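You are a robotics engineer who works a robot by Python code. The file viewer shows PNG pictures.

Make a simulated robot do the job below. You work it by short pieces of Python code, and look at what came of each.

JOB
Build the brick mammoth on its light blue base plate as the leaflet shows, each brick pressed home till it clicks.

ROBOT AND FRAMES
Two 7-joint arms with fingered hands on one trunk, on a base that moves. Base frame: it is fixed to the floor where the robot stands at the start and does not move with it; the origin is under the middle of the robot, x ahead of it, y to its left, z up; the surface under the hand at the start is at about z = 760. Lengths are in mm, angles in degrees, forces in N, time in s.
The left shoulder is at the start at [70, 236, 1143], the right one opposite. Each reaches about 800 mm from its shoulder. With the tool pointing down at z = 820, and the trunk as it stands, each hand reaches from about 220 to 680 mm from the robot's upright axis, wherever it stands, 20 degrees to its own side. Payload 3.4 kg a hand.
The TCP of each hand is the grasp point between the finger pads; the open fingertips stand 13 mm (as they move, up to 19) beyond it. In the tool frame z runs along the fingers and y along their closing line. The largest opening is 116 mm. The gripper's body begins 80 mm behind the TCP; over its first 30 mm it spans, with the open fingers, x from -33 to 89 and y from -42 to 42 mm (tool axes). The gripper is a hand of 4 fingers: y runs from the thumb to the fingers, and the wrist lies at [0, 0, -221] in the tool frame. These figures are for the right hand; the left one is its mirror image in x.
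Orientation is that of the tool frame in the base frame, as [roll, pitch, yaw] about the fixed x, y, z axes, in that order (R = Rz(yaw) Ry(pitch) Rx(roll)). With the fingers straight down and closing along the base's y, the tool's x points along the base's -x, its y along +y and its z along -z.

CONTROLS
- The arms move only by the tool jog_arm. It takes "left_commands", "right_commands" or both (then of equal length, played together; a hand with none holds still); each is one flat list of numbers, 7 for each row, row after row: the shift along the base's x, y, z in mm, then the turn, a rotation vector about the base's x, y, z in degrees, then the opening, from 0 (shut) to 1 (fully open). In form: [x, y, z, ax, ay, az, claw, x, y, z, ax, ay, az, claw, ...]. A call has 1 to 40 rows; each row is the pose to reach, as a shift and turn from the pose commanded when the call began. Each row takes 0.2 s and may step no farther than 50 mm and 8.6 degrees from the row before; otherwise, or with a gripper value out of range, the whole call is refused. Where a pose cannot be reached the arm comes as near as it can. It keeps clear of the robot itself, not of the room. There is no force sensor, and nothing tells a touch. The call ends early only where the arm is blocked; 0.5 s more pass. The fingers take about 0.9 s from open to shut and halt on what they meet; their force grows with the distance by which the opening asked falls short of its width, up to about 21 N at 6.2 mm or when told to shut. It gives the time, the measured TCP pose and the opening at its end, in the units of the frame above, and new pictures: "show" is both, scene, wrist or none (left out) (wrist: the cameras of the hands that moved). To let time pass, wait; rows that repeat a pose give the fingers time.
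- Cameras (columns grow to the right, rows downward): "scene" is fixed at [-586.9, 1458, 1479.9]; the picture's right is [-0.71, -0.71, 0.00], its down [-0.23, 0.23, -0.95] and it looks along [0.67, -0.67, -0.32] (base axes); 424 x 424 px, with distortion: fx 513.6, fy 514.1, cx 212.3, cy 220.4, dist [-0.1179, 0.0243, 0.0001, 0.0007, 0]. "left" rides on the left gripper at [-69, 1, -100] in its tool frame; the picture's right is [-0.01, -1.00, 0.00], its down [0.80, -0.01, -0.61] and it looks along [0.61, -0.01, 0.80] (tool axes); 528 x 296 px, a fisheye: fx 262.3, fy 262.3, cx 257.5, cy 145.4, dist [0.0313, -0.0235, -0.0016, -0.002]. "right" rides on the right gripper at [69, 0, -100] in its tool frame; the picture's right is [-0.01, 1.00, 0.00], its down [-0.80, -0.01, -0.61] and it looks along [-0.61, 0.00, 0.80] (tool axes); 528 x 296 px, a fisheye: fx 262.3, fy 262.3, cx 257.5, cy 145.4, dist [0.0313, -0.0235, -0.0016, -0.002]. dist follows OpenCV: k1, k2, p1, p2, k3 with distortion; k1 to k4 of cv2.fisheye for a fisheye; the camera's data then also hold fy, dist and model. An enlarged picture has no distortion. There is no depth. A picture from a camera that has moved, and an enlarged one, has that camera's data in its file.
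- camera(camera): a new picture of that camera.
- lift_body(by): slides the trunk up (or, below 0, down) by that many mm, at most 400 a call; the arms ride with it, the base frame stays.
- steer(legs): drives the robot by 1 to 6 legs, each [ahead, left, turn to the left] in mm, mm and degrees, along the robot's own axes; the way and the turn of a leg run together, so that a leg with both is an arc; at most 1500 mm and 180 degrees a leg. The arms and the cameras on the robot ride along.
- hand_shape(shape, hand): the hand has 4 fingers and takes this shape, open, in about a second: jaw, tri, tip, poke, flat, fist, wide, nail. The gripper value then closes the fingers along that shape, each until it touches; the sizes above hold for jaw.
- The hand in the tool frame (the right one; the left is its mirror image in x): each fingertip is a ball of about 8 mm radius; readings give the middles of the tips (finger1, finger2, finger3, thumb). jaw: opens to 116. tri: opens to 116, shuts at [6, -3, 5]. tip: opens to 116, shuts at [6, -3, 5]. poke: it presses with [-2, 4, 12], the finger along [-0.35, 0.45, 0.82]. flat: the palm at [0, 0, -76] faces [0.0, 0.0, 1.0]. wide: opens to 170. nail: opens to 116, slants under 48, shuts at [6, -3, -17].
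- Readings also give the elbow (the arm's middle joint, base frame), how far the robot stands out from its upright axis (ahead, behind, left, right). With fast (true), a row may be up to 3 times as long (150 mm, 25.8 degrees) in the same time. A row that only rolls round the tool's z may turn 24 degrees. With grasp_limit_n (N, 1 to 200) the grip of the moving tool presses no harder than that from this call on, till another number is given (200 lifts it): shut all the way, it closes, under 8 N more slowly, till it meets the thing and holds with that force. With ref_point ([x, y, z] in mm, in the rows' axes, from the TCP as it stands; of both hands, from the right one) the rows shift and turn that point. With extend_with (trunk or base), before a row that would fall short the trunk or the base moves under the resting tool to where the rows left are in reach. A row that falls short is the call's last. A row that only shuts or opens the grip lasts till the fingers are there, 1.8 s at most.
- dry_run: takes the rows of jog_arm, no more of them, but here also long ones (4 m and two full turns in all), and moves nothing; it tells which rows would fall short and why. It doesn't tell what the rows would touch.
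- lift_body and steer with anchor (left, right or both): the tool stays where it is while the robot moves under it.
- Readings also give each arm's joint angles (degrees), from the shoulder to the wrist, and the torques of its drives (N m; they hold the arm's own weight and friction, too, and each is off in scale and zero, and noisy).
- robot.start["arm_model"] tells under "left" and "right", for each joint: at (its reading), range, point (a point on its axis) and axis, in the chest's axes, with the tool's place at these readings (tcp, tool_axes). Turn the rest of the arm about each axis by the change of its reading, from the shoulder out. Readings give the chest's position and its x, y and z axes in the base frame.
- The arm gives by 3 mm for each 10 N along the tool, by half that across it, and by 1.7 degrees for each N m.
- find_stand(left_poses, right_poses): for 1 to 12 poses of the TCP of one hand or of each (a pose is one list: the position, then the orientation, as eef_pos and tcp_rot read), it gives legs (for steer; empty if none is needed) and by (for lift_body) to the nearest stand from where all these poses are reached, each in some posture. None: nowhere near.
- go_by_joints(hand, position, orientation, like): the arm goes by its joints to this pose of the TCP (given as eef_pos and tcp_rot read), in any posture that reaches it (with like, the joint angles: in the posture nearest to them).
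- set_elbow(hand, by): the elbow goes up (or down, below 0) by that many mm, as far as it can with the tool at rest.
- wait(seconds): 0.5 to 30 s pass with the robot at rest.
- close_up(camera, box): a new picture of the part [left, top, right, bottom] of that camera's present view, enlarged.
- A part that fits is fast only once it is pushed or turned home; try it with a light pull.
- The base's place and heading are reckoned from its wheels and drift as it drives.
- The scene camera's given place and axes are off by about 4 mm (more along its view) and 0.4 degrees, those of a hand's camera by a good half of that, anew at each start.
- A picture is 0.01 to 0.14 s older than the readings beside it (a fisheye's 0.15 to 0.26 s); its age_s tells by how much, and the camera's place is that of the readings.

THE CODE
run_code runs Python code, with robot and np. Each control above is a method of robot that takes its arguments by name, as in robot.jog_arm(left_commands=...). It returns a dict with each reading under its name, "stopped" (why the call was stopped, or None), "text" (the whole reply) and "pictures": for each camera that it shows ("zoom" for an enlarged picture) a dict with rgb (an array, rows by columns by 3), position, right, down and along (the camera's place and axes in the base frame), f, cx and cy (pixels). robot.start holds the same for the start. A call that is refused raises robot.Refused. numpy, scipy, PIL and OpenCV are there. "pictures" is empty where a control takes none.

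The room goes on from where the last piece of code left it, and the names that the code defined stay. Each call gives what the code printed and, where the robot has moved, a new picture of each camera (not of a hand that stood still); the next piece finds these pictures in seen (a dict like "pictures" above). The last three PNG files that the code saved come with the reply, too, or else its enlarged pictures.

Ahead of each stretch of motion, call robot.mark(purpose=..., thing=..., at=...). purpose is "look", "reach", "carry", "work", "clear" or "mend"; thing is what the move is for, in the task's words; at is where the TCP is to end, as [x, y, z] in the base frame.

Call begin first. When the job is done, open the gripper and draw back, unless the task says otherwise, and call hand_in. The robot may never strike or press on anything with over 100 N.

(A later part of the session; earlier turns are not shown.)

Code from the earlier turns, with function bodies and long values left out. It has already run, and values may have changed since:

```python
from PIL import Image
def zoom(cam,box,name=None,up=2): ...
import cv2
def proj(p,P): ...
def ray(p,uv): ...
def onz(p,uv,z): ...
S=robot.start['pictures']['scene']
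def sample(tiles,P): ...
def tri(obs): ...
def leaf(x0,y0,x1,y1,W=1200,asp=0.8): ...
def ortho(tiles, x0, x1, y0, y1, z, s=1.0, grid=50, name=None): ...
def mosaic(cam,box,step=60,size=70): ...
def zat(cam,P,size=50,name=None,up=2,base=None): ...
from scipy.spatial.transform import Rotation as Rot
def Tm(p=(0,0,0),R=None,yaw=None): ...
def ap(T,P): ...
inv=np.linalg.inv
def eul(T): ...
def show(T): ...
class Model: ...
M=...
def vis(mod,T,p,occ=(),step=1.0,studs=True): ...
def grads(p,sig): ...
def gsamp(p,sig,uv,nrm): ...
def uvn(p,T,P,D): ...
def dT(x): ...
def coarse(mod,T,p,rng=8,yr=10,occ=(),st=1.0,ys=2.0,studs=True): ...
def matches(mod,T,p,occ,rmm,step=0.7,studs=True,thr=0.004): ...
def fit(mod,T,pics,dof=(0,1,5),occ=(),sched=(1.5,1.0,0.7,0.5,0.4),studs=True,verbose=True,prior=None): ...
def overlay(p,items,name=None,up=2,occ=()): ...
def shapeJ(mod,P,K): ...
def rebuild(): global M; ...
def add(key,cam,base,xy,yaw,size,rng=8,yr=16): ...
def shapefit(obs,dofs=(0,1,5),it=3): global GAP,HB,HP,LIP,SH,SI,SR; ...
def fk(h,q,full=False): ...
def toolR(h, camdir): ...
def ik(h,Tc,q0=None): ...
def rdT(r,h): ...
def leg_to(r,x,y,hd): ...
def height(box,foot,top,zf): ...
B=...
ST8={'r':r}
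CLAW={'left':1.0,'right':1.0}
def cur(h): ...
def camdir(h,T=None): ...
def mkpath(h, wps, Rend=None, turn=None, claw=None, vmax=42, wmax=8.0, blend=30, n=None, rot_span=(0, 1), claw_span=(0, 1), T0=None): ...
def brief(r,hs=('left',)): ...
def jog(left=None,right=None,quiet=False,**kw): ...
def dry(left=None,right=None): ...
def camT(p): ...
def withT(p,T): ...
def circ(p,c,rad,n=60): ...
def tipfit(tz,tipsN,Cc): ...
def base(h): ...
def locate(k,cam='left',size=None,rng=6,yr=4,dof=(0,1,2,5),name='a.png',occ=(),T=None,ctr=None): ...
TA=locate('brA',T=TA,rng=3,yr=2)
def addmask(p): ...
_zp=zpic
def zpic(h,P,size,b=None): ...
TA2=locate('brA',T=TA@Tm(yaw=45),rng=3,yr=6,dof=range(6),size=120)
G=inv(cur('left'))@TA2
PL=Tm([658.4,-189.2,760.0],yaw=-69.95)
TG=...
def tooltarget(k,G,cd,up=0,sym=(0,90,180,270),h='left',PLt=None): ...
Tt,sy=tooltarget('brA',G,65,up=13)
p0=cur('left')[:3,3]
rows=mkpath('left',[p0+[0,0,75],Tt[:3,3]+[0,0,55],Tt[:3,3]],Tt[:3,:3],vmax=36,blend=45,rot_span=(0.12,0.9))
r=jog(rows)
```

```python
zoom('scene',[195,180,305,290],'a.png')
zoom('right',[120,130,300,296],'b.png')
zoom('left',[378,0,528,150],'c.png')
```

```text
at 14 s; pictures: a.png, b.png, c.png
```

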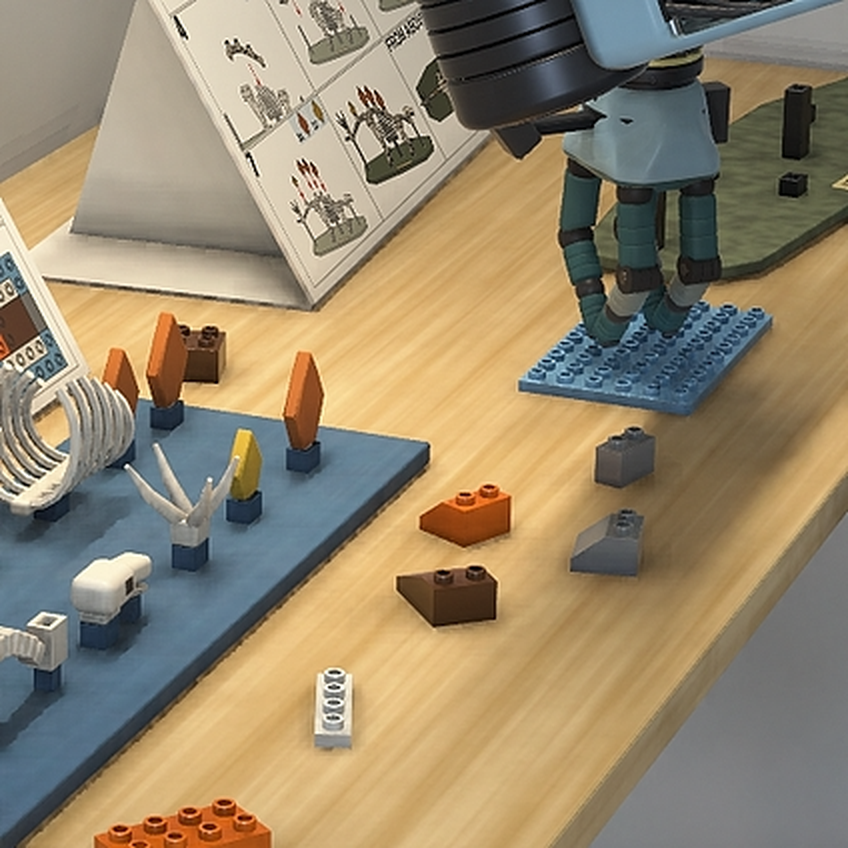

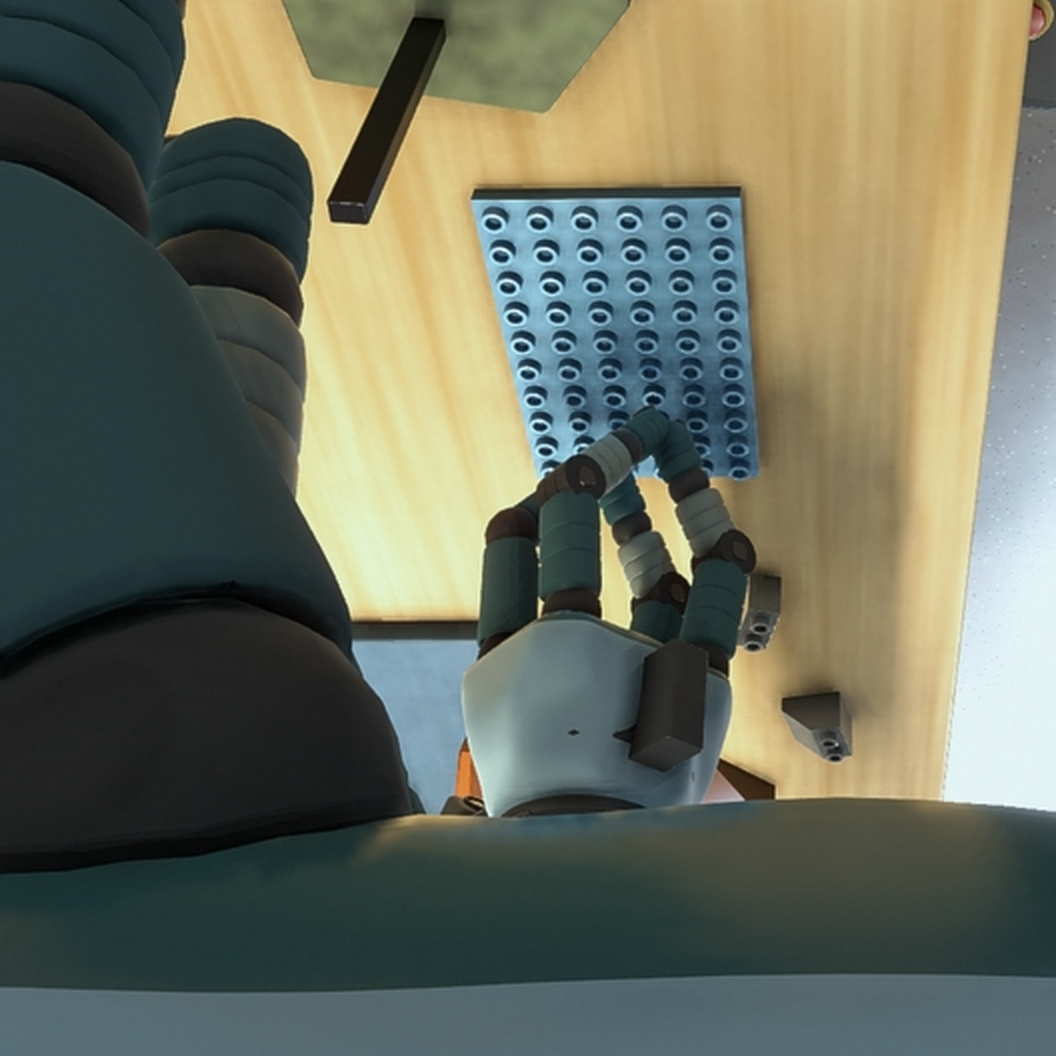

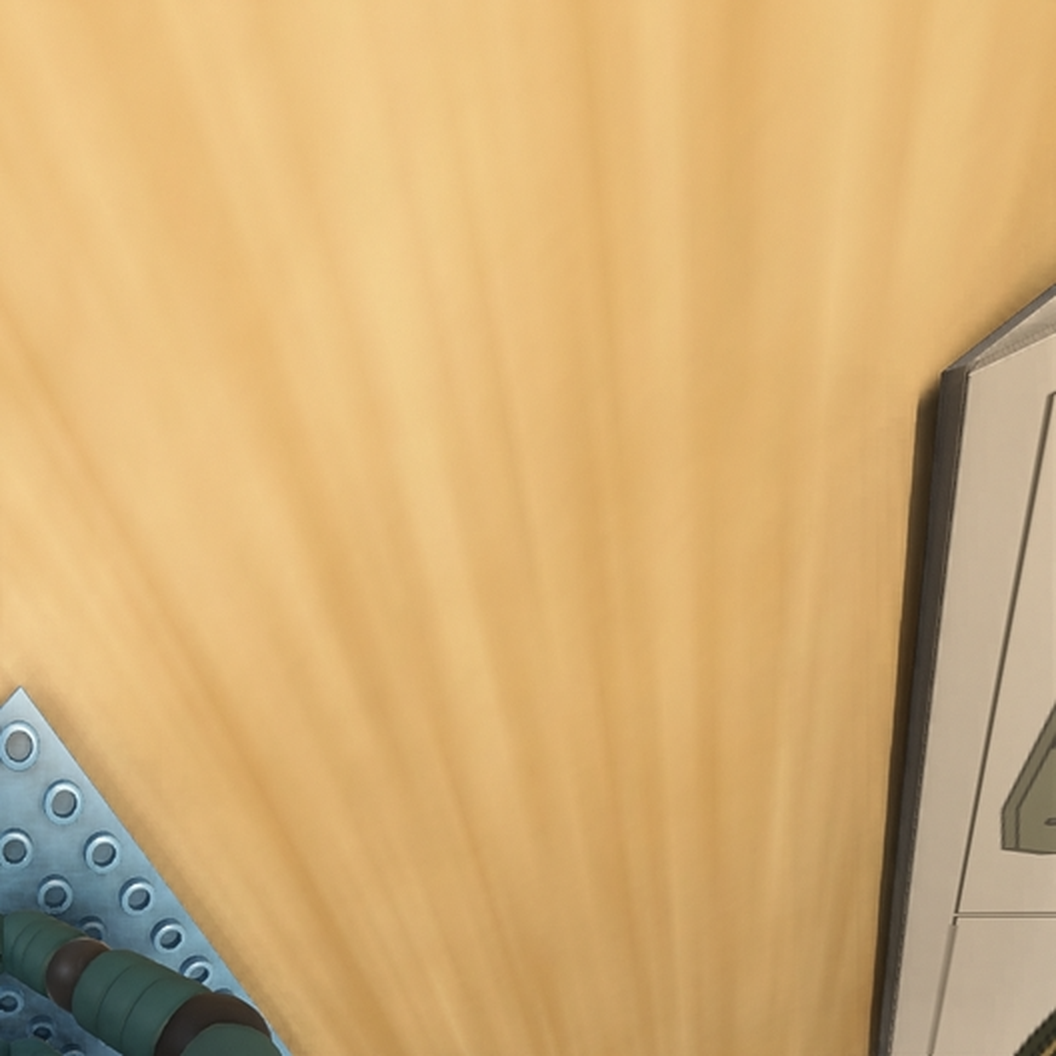

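```python
ps=zat('scene',[815,0,770],30,base=S)
Ts0=Tm([816,3,759],yaw=29)
best=[]
for y0 in (15,45,75):
    T=coarse(M['b22'],Tm([812,6,759],yaw=y0),ps,12,14);T=fit(M['b22'],T,ps);best.append(overlay(ps,[(M['b22'],T)],up=1))
Image.fromarray(np.hstack(best)).save('a.png')
PIN=np.array([-19,0,4.5])
def pinchT(P,cd,tilt=7,pin=PIN):
    R=toolR('left',cd)@Rot.from_euler('y',tilt,degrees=True).as_matrix();return Tm(np.array(P)-R@pin,R=R)
```

```text
fit ([812.23, 15.93, 759.0], [0.0, 0.0, 31.99]) n 331 med px 0.69
fit ([811.26, 15.65, 759.0], [0.0, 0.0, 36.79]) n 409 med px 0.54
fit ([806.54, 14.9, 759.0], [0.0, 0.0, 63.48]) n 266 med px 0.58
at 14 s; pictures: a.png
```

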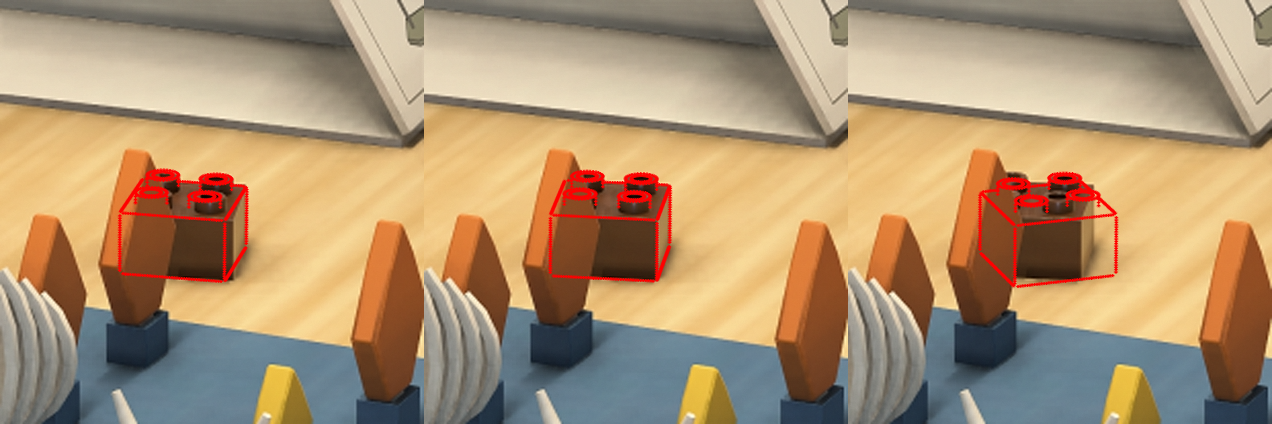

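```python
PL=locate('plate',T=PL,size=200,ctr=ap(PL,[-45,10,8]),dof=range(6),rng=4,yr=2,name='b.png')
PL=Tm(PL[:3,3],yaw=eul(PL)[2]);B['plate'][1]=PL
B['brA'][1]=Tm([818,5.5,760],yaw=36.8)
Tt=pinchT([818,5.5,760+55],126.8)
robot.mark(purpose='mend',thing='brown 2x2 brick',at=list(pinchT([818,5.5,771],126.8)[:3,3]))
p0=cur('left')[:3,3]
rows=mkpath('left',[p0+[0,0,50],Tt[:3,3]+[0,0,35],Tt[:3,3]],Tt[:3,:3],claw=0.45,blend=40,claw_span=(0.2,0.8))
print(len(rows));r=jog(rows)
```

```text
fit ([659.65, -189.07, 760.16], [-0.46, 0.07, -69.84]) n 2065 med px 0.36
10
left [828.9, -8.6, 822.2] [179.9, -6.8, -53.4] w 51.1 q [72.0, 14.3, -75.2, 53.6, -106.4, 81.7, 58.4] tips [[-18.4, 33.1, 5.4], [18.9, 33.6, 4.5], [19.4, -34.5, 5.6], [-18.5, -34.3, 3.6]]
t 16.4 stopped None chest [276.0, -251.5, 1143.6]
at 16 s; pictures: scene, left, b.png
```

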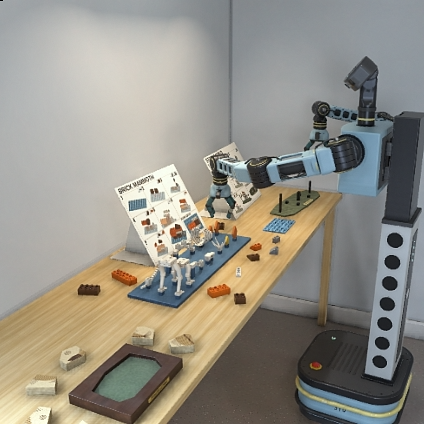

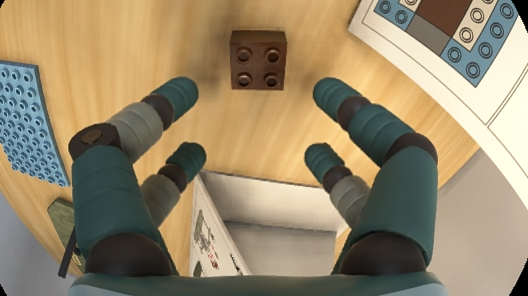

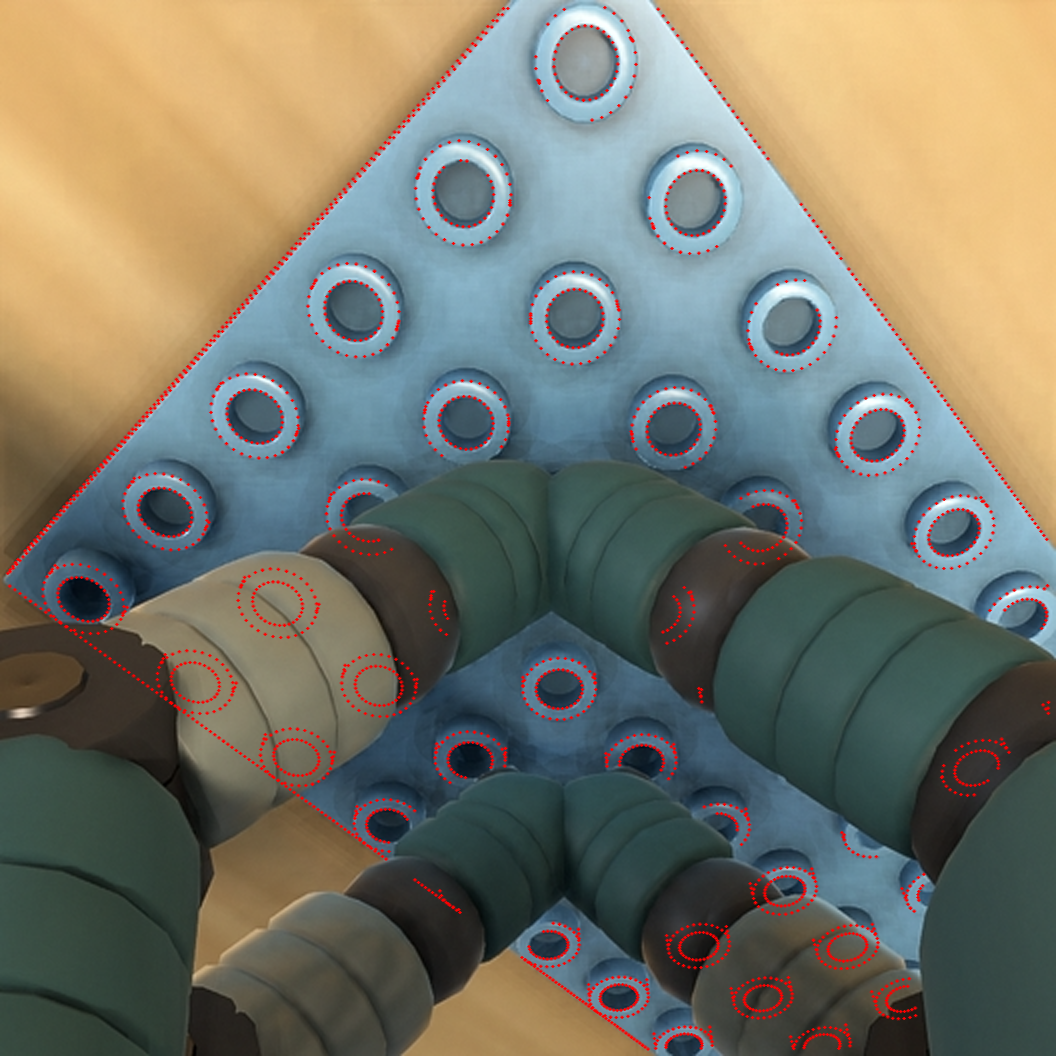

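```python
TA=locate('brA',rng=8,yr=8);print(show(inv(cur('left'))@TA))
```

```text
fit ([822.3, 1.89, 758.87], [0.0, 0.0, 36.24]) n 521 med px 0.45
([-19.77, -1.07, 61.42], [-173.2, 0.06, -89.64])
at 16 s; pictures: a.png
```

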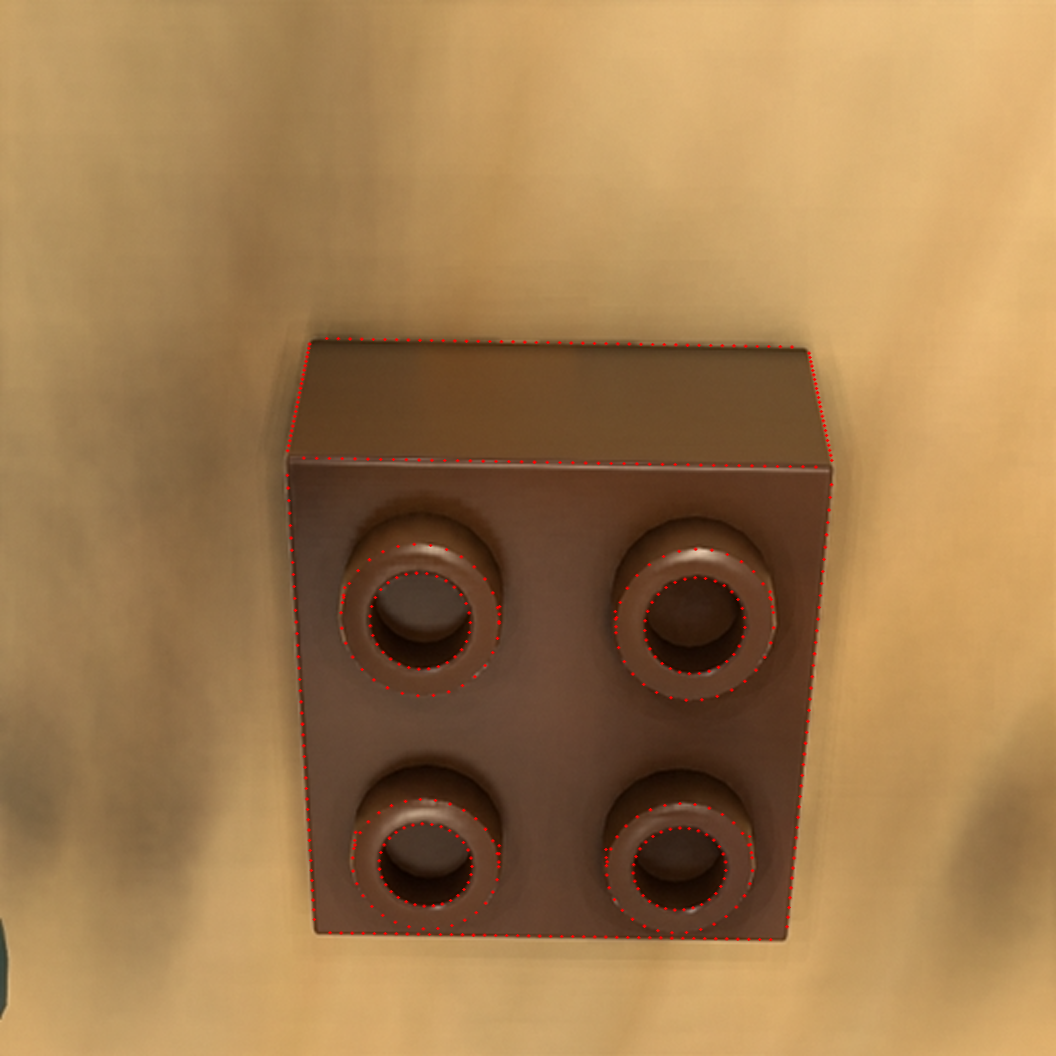

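```python
Tt=pinchT(TA[:3,3]+[0,0,11],eul(TA)[2]+90)
r=jog(mkpath('left',[Tt[:3,3]],Tt[:3,:3],claw=0.37,vmax=20))
```

```text
left [834.5, -13.2, 778.0] [179.9, -6.8, -53.5] w 41.5 q [69.1, 9.4, -76.6, 44.0, -107.3, 76.2, 54.2] tips [[-18.5, 29.2, 5.1], [19.6, 29.1, 5.1], [18.3, -29.0, 4.5], [-19.1, -28.8, 4.4]]
t 17.5 stopped None chest [276.1, -251.6, 1143.6]
at 17 s; pictures: scene, left
```

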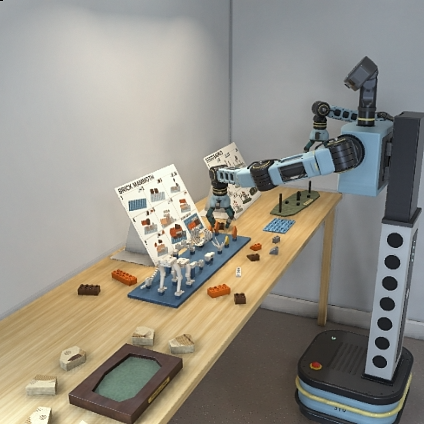

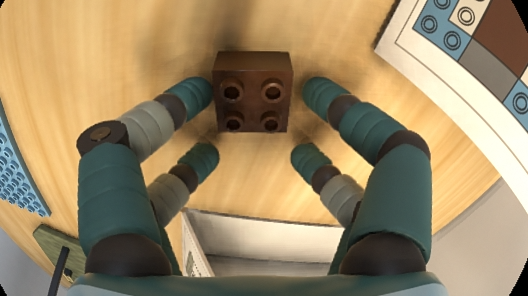

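```python
TA=locate('brA',T=TA,rng=3,yr=2,size=130)
def tipsin(T):print('tips in brick frame',np.round(ap(inv(T)@cur('left'),np.array(ST8['r']['left_fingertips'])),1).tolist(),'pinch',np.round(ap(inv(T)@cur('left'),PIN),1))
tipsin(TA)
```

```text
fit ([822.2, 1.03, 760.71], [0.0, 0.0, 36.22]) n 517 med px 0.41
tips in brick frame [[-27.8, -1.1, 10.1], [-27.5, -38.9, 14.6], [30.6, -37.3, 14.9], [30.2, -0.2, 10.6]] pinch [ 1.4 -0.4 10.6]
at 17 s; pictures: a.png
```

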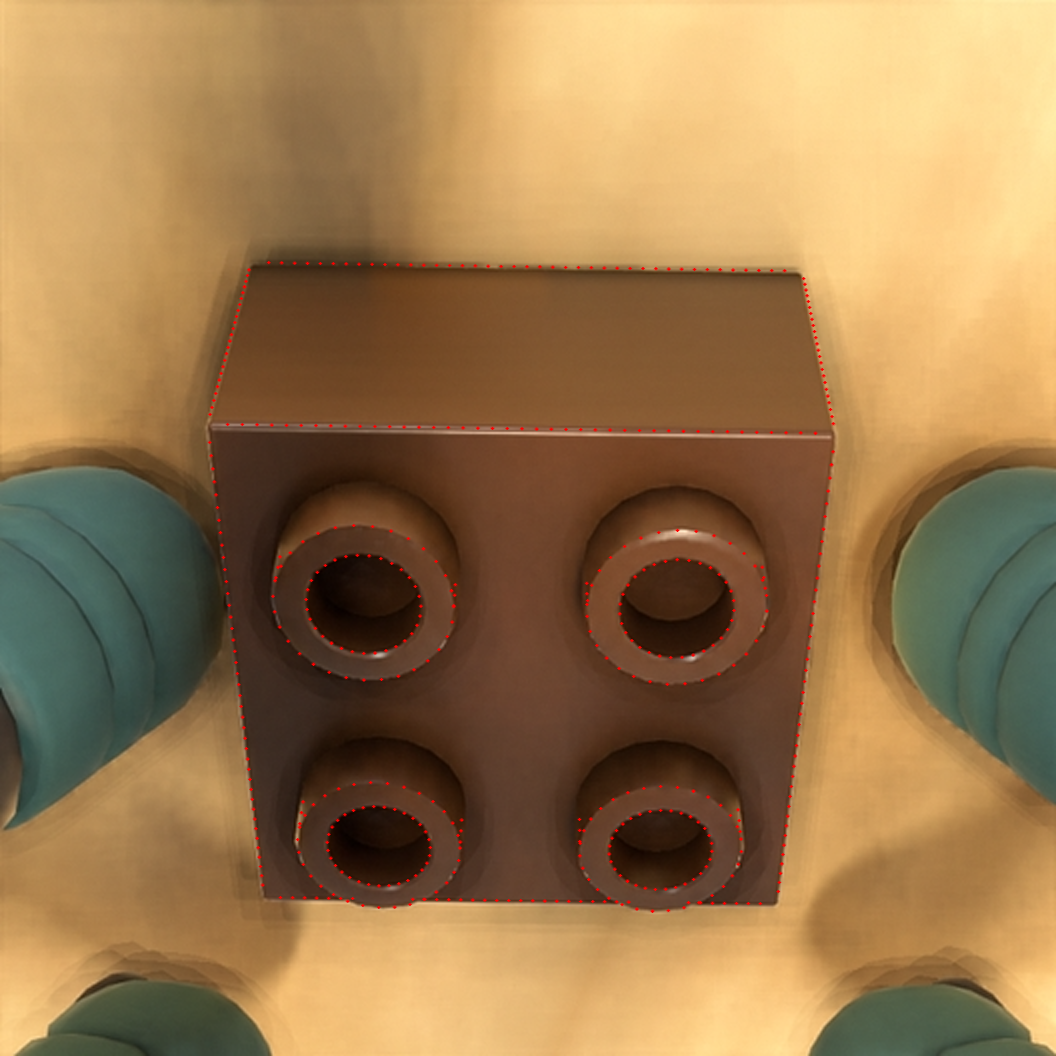

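```python
d=list(TA[:3,:3]@[-1.4,0.4,1.2])
r=jog([d+[0,0,0,0.31],d+[0,0,0,0.25],d+[0,0,0,0.19],d+[0,0,0,0.19]])
```

```text
left [833.9, -12.1, 777.9] [180.0, -6.8, -53.5] w 24.0 q [69.0, 9.7, -76.6, 44.6, -107.4, 76.2, 54.5] tips [[-18.8, 20.7, 4.0], [18.9, 6.7, 0.2], [18.6, -6.1, 0.4], [-19.2, -21.1, 3.7]]
t 19.3 stopped None chest [276.1, -251.5, 1143.6]
at 19 s; pictures: scene, left
```

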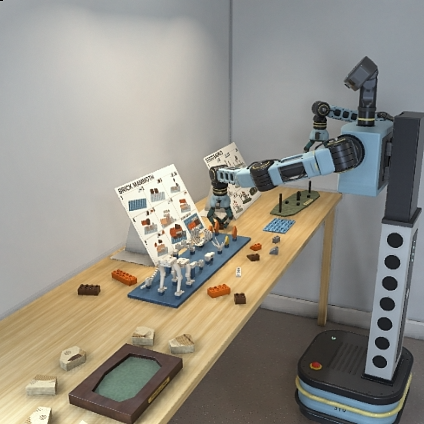

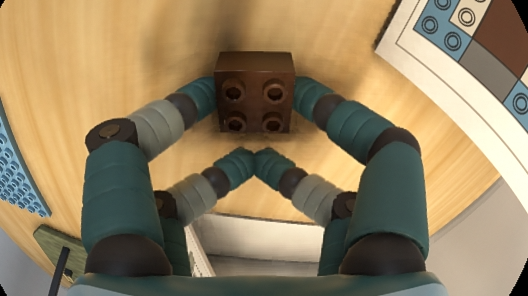

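```python
TA2=locate('brA',T=TA,rng=3,yr=4,size=130,dof=range(6));tipsin(TA2);G=inv(cur('left'))@TA2;print(show(G))
```

```text
fit ([822.49, 2.71, 760.87], [0.11, -0.79, 36.74]) n 472 med px 0.42
tips in brick frame [[-20.2, -0.4, 11.1], [-6.2, -37.4, 19.2], [6.6, -37.2, 18.8], [21.6, -0.1, 10.8]] pinch [ 0.5 -0.3 10.3]
([-20.58, 0.36, 14.69], [-173.09, 0.82, -90.15])
at 19 s; pictures: a.png
```

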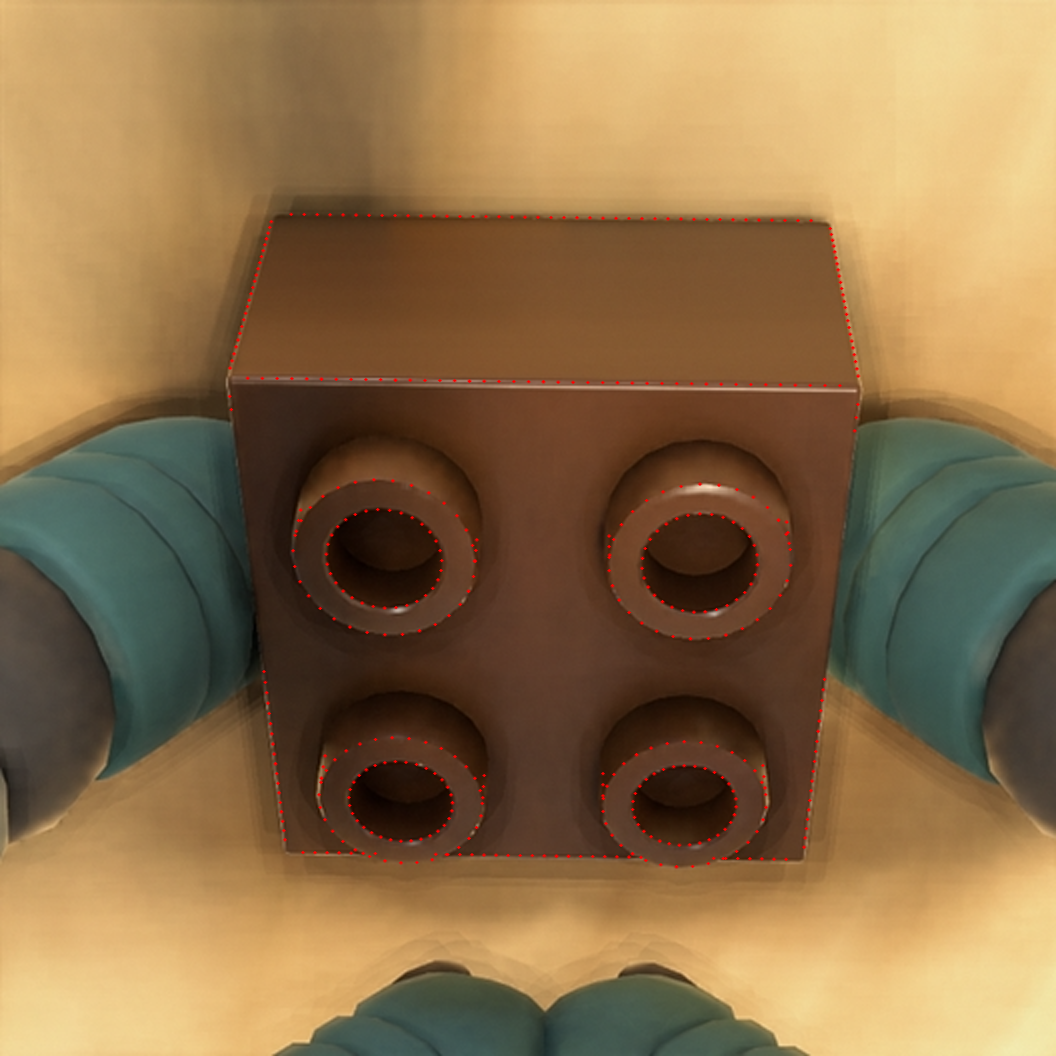

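```python
Tt,sy=tooltarget('brA',G,110,up=13);print(show(Tt),sy,camdir('left',Tt))
robot.mark(purpose='carry',thing='brown 2x2 brick',at=list(Tt[:3,3]-[0,0,13]))
def gap(r,i=0,j=3):t=np.array(r['left_fingertips']);return t[i,1]-t[j,1]
r=jog([[0,0,z,0,0,0,CLAW['left']] for z in (4,12,22)])
if gap(r)>36:
    p0=cur('left')[:3,3]
    rows=mkpath('left',[p0+[0,0,35],Tt[:3,3]+[0,0,40],Tt[:3,3]],Tt[:3,:3],vmax=36,blend=40)
    print(len(rows));r=jog(rows)
```

```text
([655.54, -176.37, 796.62], [179.2, -6.92, -69.99]) 90 110.01330929686685
left [831.8, -13.8, 800.0] [180.0, -6.8, -53.5] w 24.0 q [70.5, 11.7, -76.2, 49.1, -107.0, 78.8, 56.8] tips [[-18.9, 22.3, 4.1], [19.4, 7.8, 1.1], [18.6, -8.5, 0.9], [-18.2, -20.4, 4.2]]
t 20.5 stopped None chest [276.1, -251.6, 1143.6]
11
left [655.4, -176.8, 795.1] [179.3, -7.0, -70.3] w 24.0 q [62.8, 18.5, -84.7, 100.1, -114.7, 83.8, 84.6] tips [[-20.2, 21.5, 3.3], [18.7, 7.4, 0.6], [18.5, -6.8, 1.0], [-18.2, -20.4, 4.2]]
t 23.3 stopped None chest [275.6, -251.9, 1143.6]
at 23 s; pictures: scene, left
```

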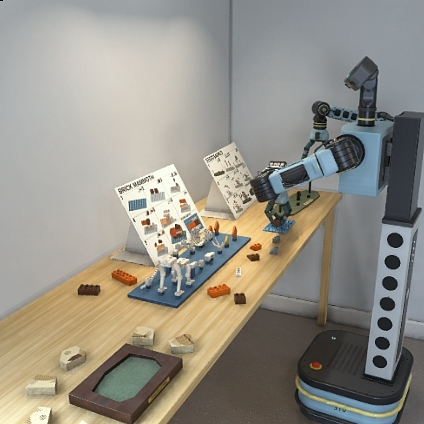

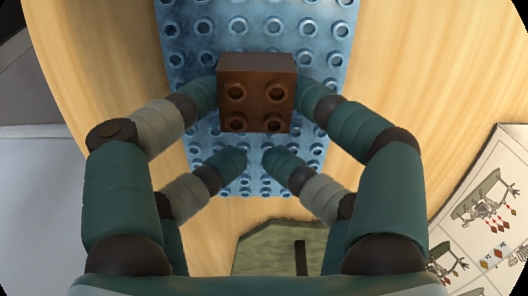

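```python
PLACED=[]
def tiles(h='left',boxes=None):
    b=base(h)
    boxes=boxes or [[148,0,258,110],[258,0,368,110],[148,110,258,220],[258,110,368,220]]
    return [addmask(withT(zoom(h,bx),camT(b))) for bx in boxes]
def rel(k,G0,sy,name='a.png',rng=3,size=120,prng=3,Tb=None,pdof=range(6)):
    global PL
    key=B[k][0];m=M[key];Tt=cur('left');b=base('left')
    Tb=Tt@G0 if Tb is None else Tb
    pb=zpic('left',ap(Tb,[0,0,m.h/2]),size,b)
    if rng:Tb=coarse(m,Tb,pb,rng,4,st=0.75)
    Tb=fit(m,Tb,pb,dof=range(6),verbose=False)
    ts=tiles();wide=addmask(withT(zoom('left',[143,0,373,230]),camT(b)))
    P_=PL
    for it in range(2):
        occ=[(m,Tb)]+[(M[B[j][0]],P_@TG[j]) for j in PLACED]
        if it==0 and prng:P_=coarse(M['plate'],P_,wide,prng,1,occ,ys=1.0)
        P_=fit(M['plate'],P_,ts,dof=pdof,occ=occ,verbose=False,sched=(1.2,0.7,0.5) if it==0 else (0.5,0.4))
    E=inv(P_@TG[k]@Tm(yaw=sy))@Tb;Ep=inv(P_@Tm(TG[k][:3,3]))@Tb@Tm(yaw=-sy-eul(TG[k])[2])
    G=inv(Tt)@Tb
    print('plate',show(P_));print('G',show(G));print('brick vs target (plate axes)',show(Ep))
    if name:overlay(wide,[(m,Tb),(M['plate'],P_)]+[(M[B[j][0]],P_@TG[j]) for j in PLACED],name)
    PL=P_;return G,Ep
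G,E=rel('brA',G,sy)
```

```text
plate ([659.52, -189.51, 758.8], [-0.16, 0.02, -70.21])
G ([-20.03, 0.13, 15.28], [-173.85, -0.14, -89.2])
brick vs target (plate axes) ([0.62, 0.09, 12.28], [-0.57, -0.88, -0.98])
at 23 s; pictures: a.png
```

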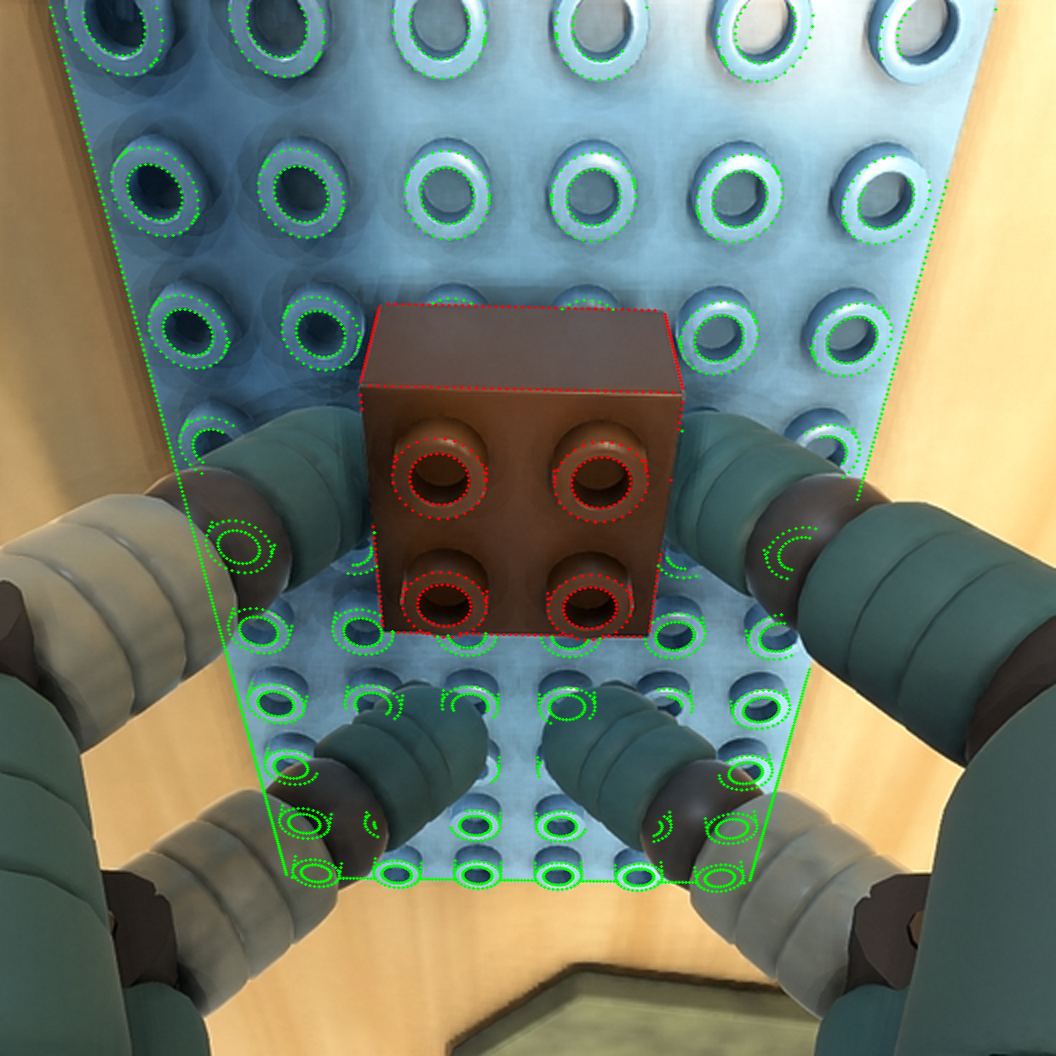

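```python
def goto_rel(k,G,sy,up,n=None,vmax=8,dxy=(0,0)):
    Tt=PL@Tm([dxy[0],dxy[1],up])@TG[k]@Tm(yaw=sy)@inv(G)
    return mkpath('left',[Tt[:3,3]],Tt[:3,:3],n=n,vmax=vmax)
r=jog(goto_rel('brA',G,sy,5.5))
```

```text
left [655.0, -176.7, 788.2] [179.8, -6.1, -69.3] w 24.6 q [62.6, 17.9, -85.5, 99.6, -115.8, 84.0, 86.2] tips [[-19.9, 22.1, 5.0], [18.8, 10.7, 2.3], [18.7, -11.0, 1.8], [-18.2, -20.4, 4.2]]
t 24.3 stopped None chest [275.6, -251.9, 1143.6]
at 24 s; pictures: scene, left
```

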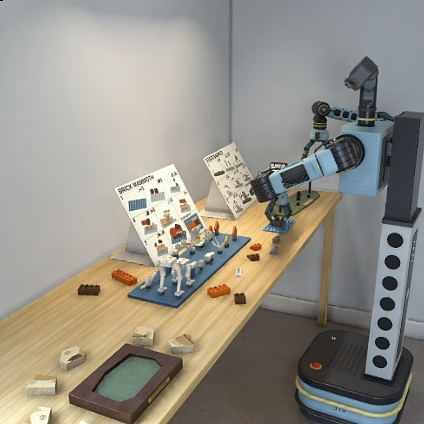

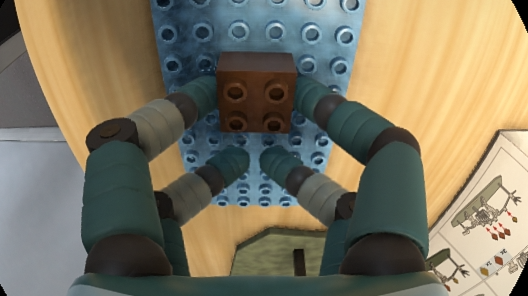

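```python
G,E=rel('brA',G,sy,name=None)
Image.fromarray(LOGP:=zoom('left',[183,20,333,170])['rgb']).save('a.png')
```

```text
plate ([659.52, -189.3, 758.74], [-0.05, -0.12, -69.78])
G ([-20.03, 0.13, 15.32], [-173.83, 0.01, -89.19])
brick vs target (plate axes) ([0.35, -0.23, 5.76], [-0.06, 0.19, -0.35])
at 24 s; pictures: a.png
```

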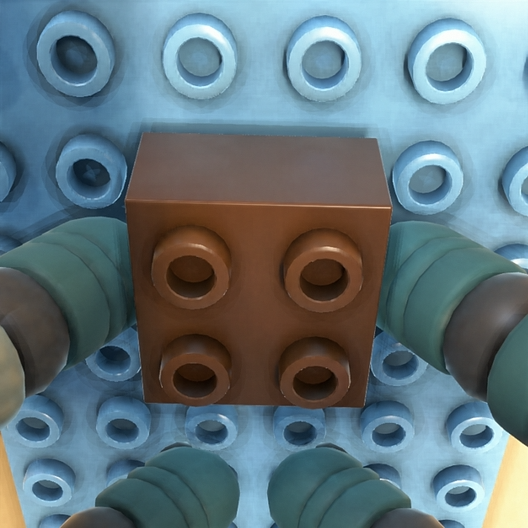

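```python
robot.mark(purpose='work',thing='brown 2x2 brick',at=list((PL@TG['brA']@Tm(yaw=sy)@inv(G))[:3,3]))
r0=r;rows=goto_rel('brA',G,sy,0.0,n=3);print(np.round(rows,2));r=jog(rows);print(r0['left_joint torques'],r['left_joint torques'])
```

```text
[[ 0.05  0.14 -1.66 -0.05 -0.04  0.11  0.19]
 [ 0.11  0.34 -4.04 -0.11 -0.08  0.24  0.19]
 [ 0.16  0.48 -5.7  -0.16 -0.12  0.35  0.19]]
left [655.2, -177.1, 785.6] [-179.9, -6.4, -68.9] w 24.4 q [62.3, 17.9, -85.6, 99.4, -116.4, 83.4, 86.4] tips [[-18.3, 21.0, 4.0], [19.3, 8.2, 0.2], [18.5, -6.7, -0.3], [-18.2, -20.4, 4.2]]
t 25.5 stopped None chest [276.3, -252.5, 1143.8]
[8.65, -0.72, 6.68, 2.53, -0.09, -0.06, 0.07] [7.16, -0.6, 4.69, 1.29, -0.25, -0.11, 0.06]
at 25 s; pictures: scene
```

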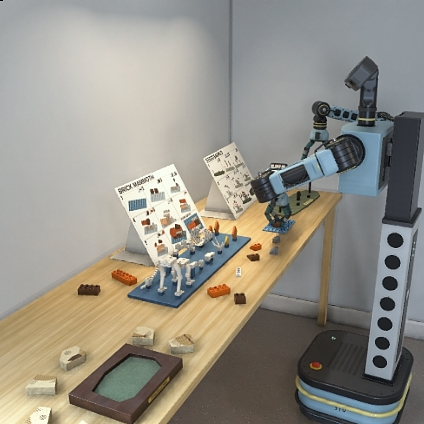

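```python
G,E=rel('brA',G,sy,name=None)
zoom('left',[183,20,333,170],'a.png',up=1);zat('scene',[652,-160,775],30,'b.png',base=S);
```

```text
plate ([659.18, -190.28, 758.63], [-0.11, -0.17, -69.98])
G ([-20.04, 0.51, 14.71], [-173.68, -0.4, -88.97])
brick vs target (plate axes) ([0.02, -0.07, 3.81], [-0.07, 0.09, 0.02])
at 25 s; pictures: a.png, b.png
```

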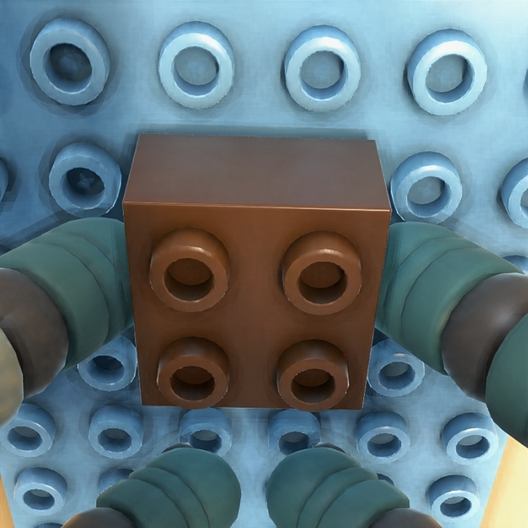

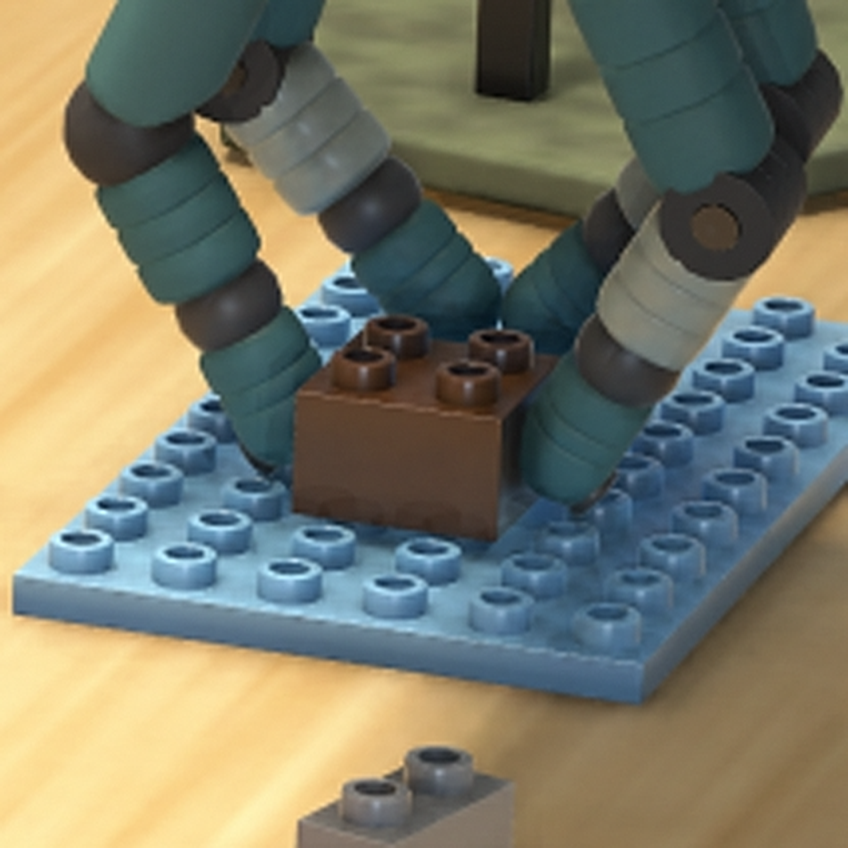

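```python
def dz(zs,claw=None):return [[0,0,z,0,0,0,CLAW['left'] if claw is None else claw] for z in zs]
r=jog(dz([-2,-4]));print(r['left_joint torques'])
```

```text
left [655.5, -177.4, 785.1] [-179.6, -6.3, -69.0] w 24.9 q [62.3, 17.8, -85.8, 99.3, -116.8, 83.4, 86.4] tips [[-18.9, 22.0, 4.2], [19.3, 8.2, 0.2], [19.3, -7.0, 1.1], [-18.8, -21.1, 3.5]]
t 26.5 stopped None chest [274.1, -253.5, 1144.2]
[4.79, 0.62, 0.65, -0.3, 0.04, 0.38, 0.18]
at 26 s; pictures: scene
```

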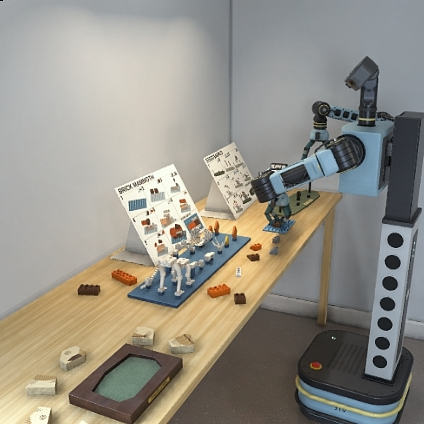

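```python
G,E=rel('brA',G,sy,name=None)
zat('scene',[652,-160,775],30,'b.png',base=S);
```

```text
plate ([659.17, -190.35, 758.63], [-0.21, -0.19, -69.88])
G ([-20.3, 0.85, 14.23], [-173.73, -0.66, -89.27])
brick vs target (plate axes) ([0.01, -0.06, 3.8], [0.03, 0.16, 0.12])
at 26 s; pictures: b.png
```

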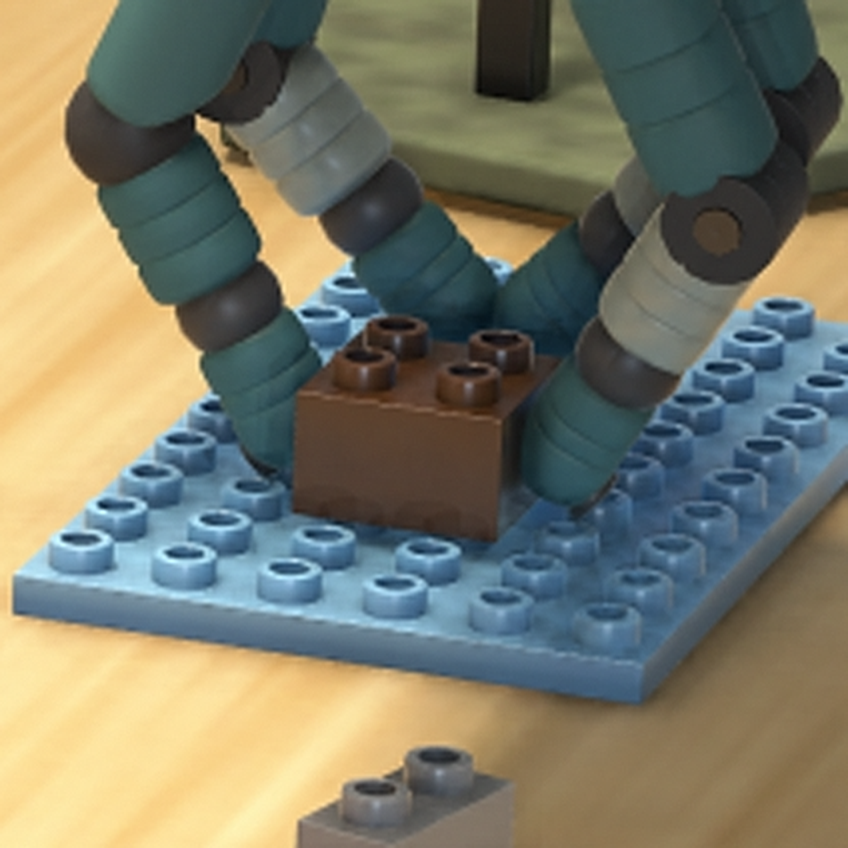

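```python
r=jog(dz([-2,-4]));print(r['left_joint torques'])
```

```text
left [656.0, -177.3, 785.5] [-179.4, -5.9, -69.0] w 25.1 q [62.3, 17.5, -85.9, 98.9, -116.9, 83.5, 86.4] tips [[-18.9, 22.0, 4.2], [19.3, 8.2, 0.2], [19.3, -7.0, 1.1], [-19.5, -19.5, 3.8]]
t 27.4 stopped None chest [274.4, -252.2, 1143.9]
[2.79, 0.81, -1.52, -0.78, 0.22, 0.18, 0.07]
at 27 s; pictures: scene
```

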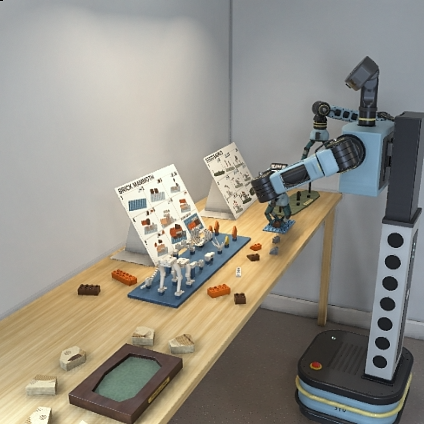

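```python
G,E=rel('brA',G,sy,name=None)
zat('scene',[652,-160,775],30,'b.png',base=S);
```

```text
plate ([659.49, -190.05, 759.44], [-0.15, -0.0, -69.89])
G ([-20.39, 0.96, 13.9], [-173.64, -0.63, -89.31])
brick vs target (plate axes) ([-0.01, -0.03, 3.73], [0.19, 0.47, 0.2])
at 27 s; pictures: b.png
```

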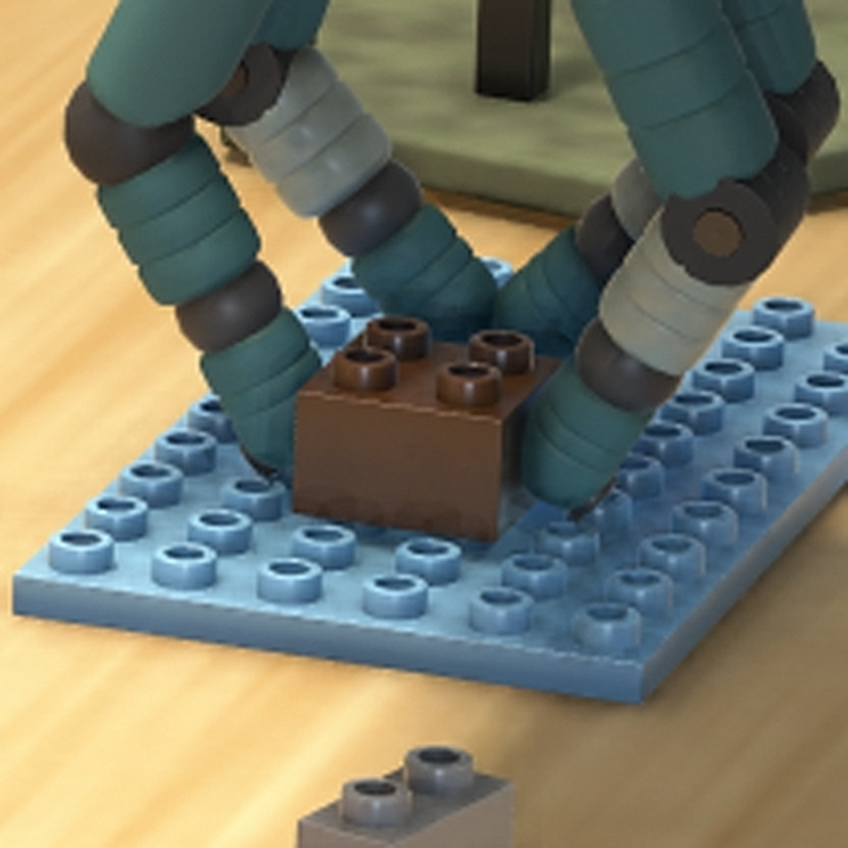

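```python
def force(r,r0,h='left'):
    q=np.array(r[h+'_joint angles']);E=fk(h,q);J=np.zeros((3,7))
    for i in range(7):
        dq=q.copy();dq[i]+=0.01;J[:,i]=(ap(fk(h,dq),PIN)-ap(E,PIN))/np.radians(0.01)/1000
    dt=np.array(r[h+'_joint torques'])-np.array(r0[h+'_joint torques'])
    F=np.linalg.lstsq(J.T,-dt,rcond=None)[0];Fz=-(J[2]@dt)/(J[2]@J[2])
    return np.round(F,1),round(float(Fz),1)
print(force(r,r0))
r=jog(dz([-2,-4]));print(r['left_joint torques'],force(r,r0))
```

```text
(array([ 0.1,  0.5, 22.4]), 22.2)
left [655.6, -176.2, 785.5] [-179.4, -5.8, -69.1] w 25.9 q [62.3, 17.3, -86.0, 98.5, -116.8, 83.6, 86.1] tips [[-18.9, 22.0, 4.2], [18.7, 5.7, 0.1], [19.4, -6.0, -0.4], [-18.7, -20.0, 2.8]]
t 28.4 stopped None chest [272.5, -251.8, 1144.1]
[0.61, 1.11, -4.9, -1.65, 0.28, 0.03, 0.15] (array([ 0.5,  1.1, 30.8]), 30.5)
at 28 s; pictures: scene
```

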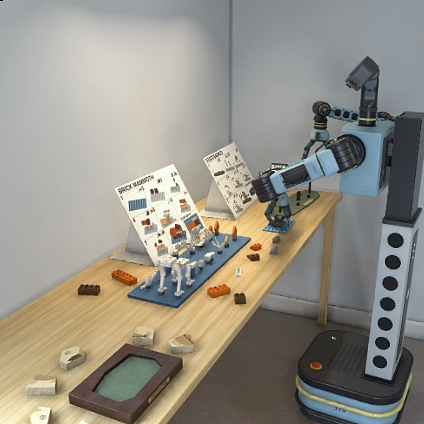

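```python
G,E=rel('brA',G,sy,name=None)
zat('scene',[652,-160,775],30,'b.png',base=S);
```

```text
plate ([659.1, -188.89, 760.09], [-0.1, -0.09, -69.94])
G ([-20.37, 0.95, 13.36], [-173.77, -0.48, -89.37])
brick vs target (plate axes) ([-0.01, -0.04, 3.7], [0.28, 0.52, 0.23])
at 28 s; pictures: b.png
```

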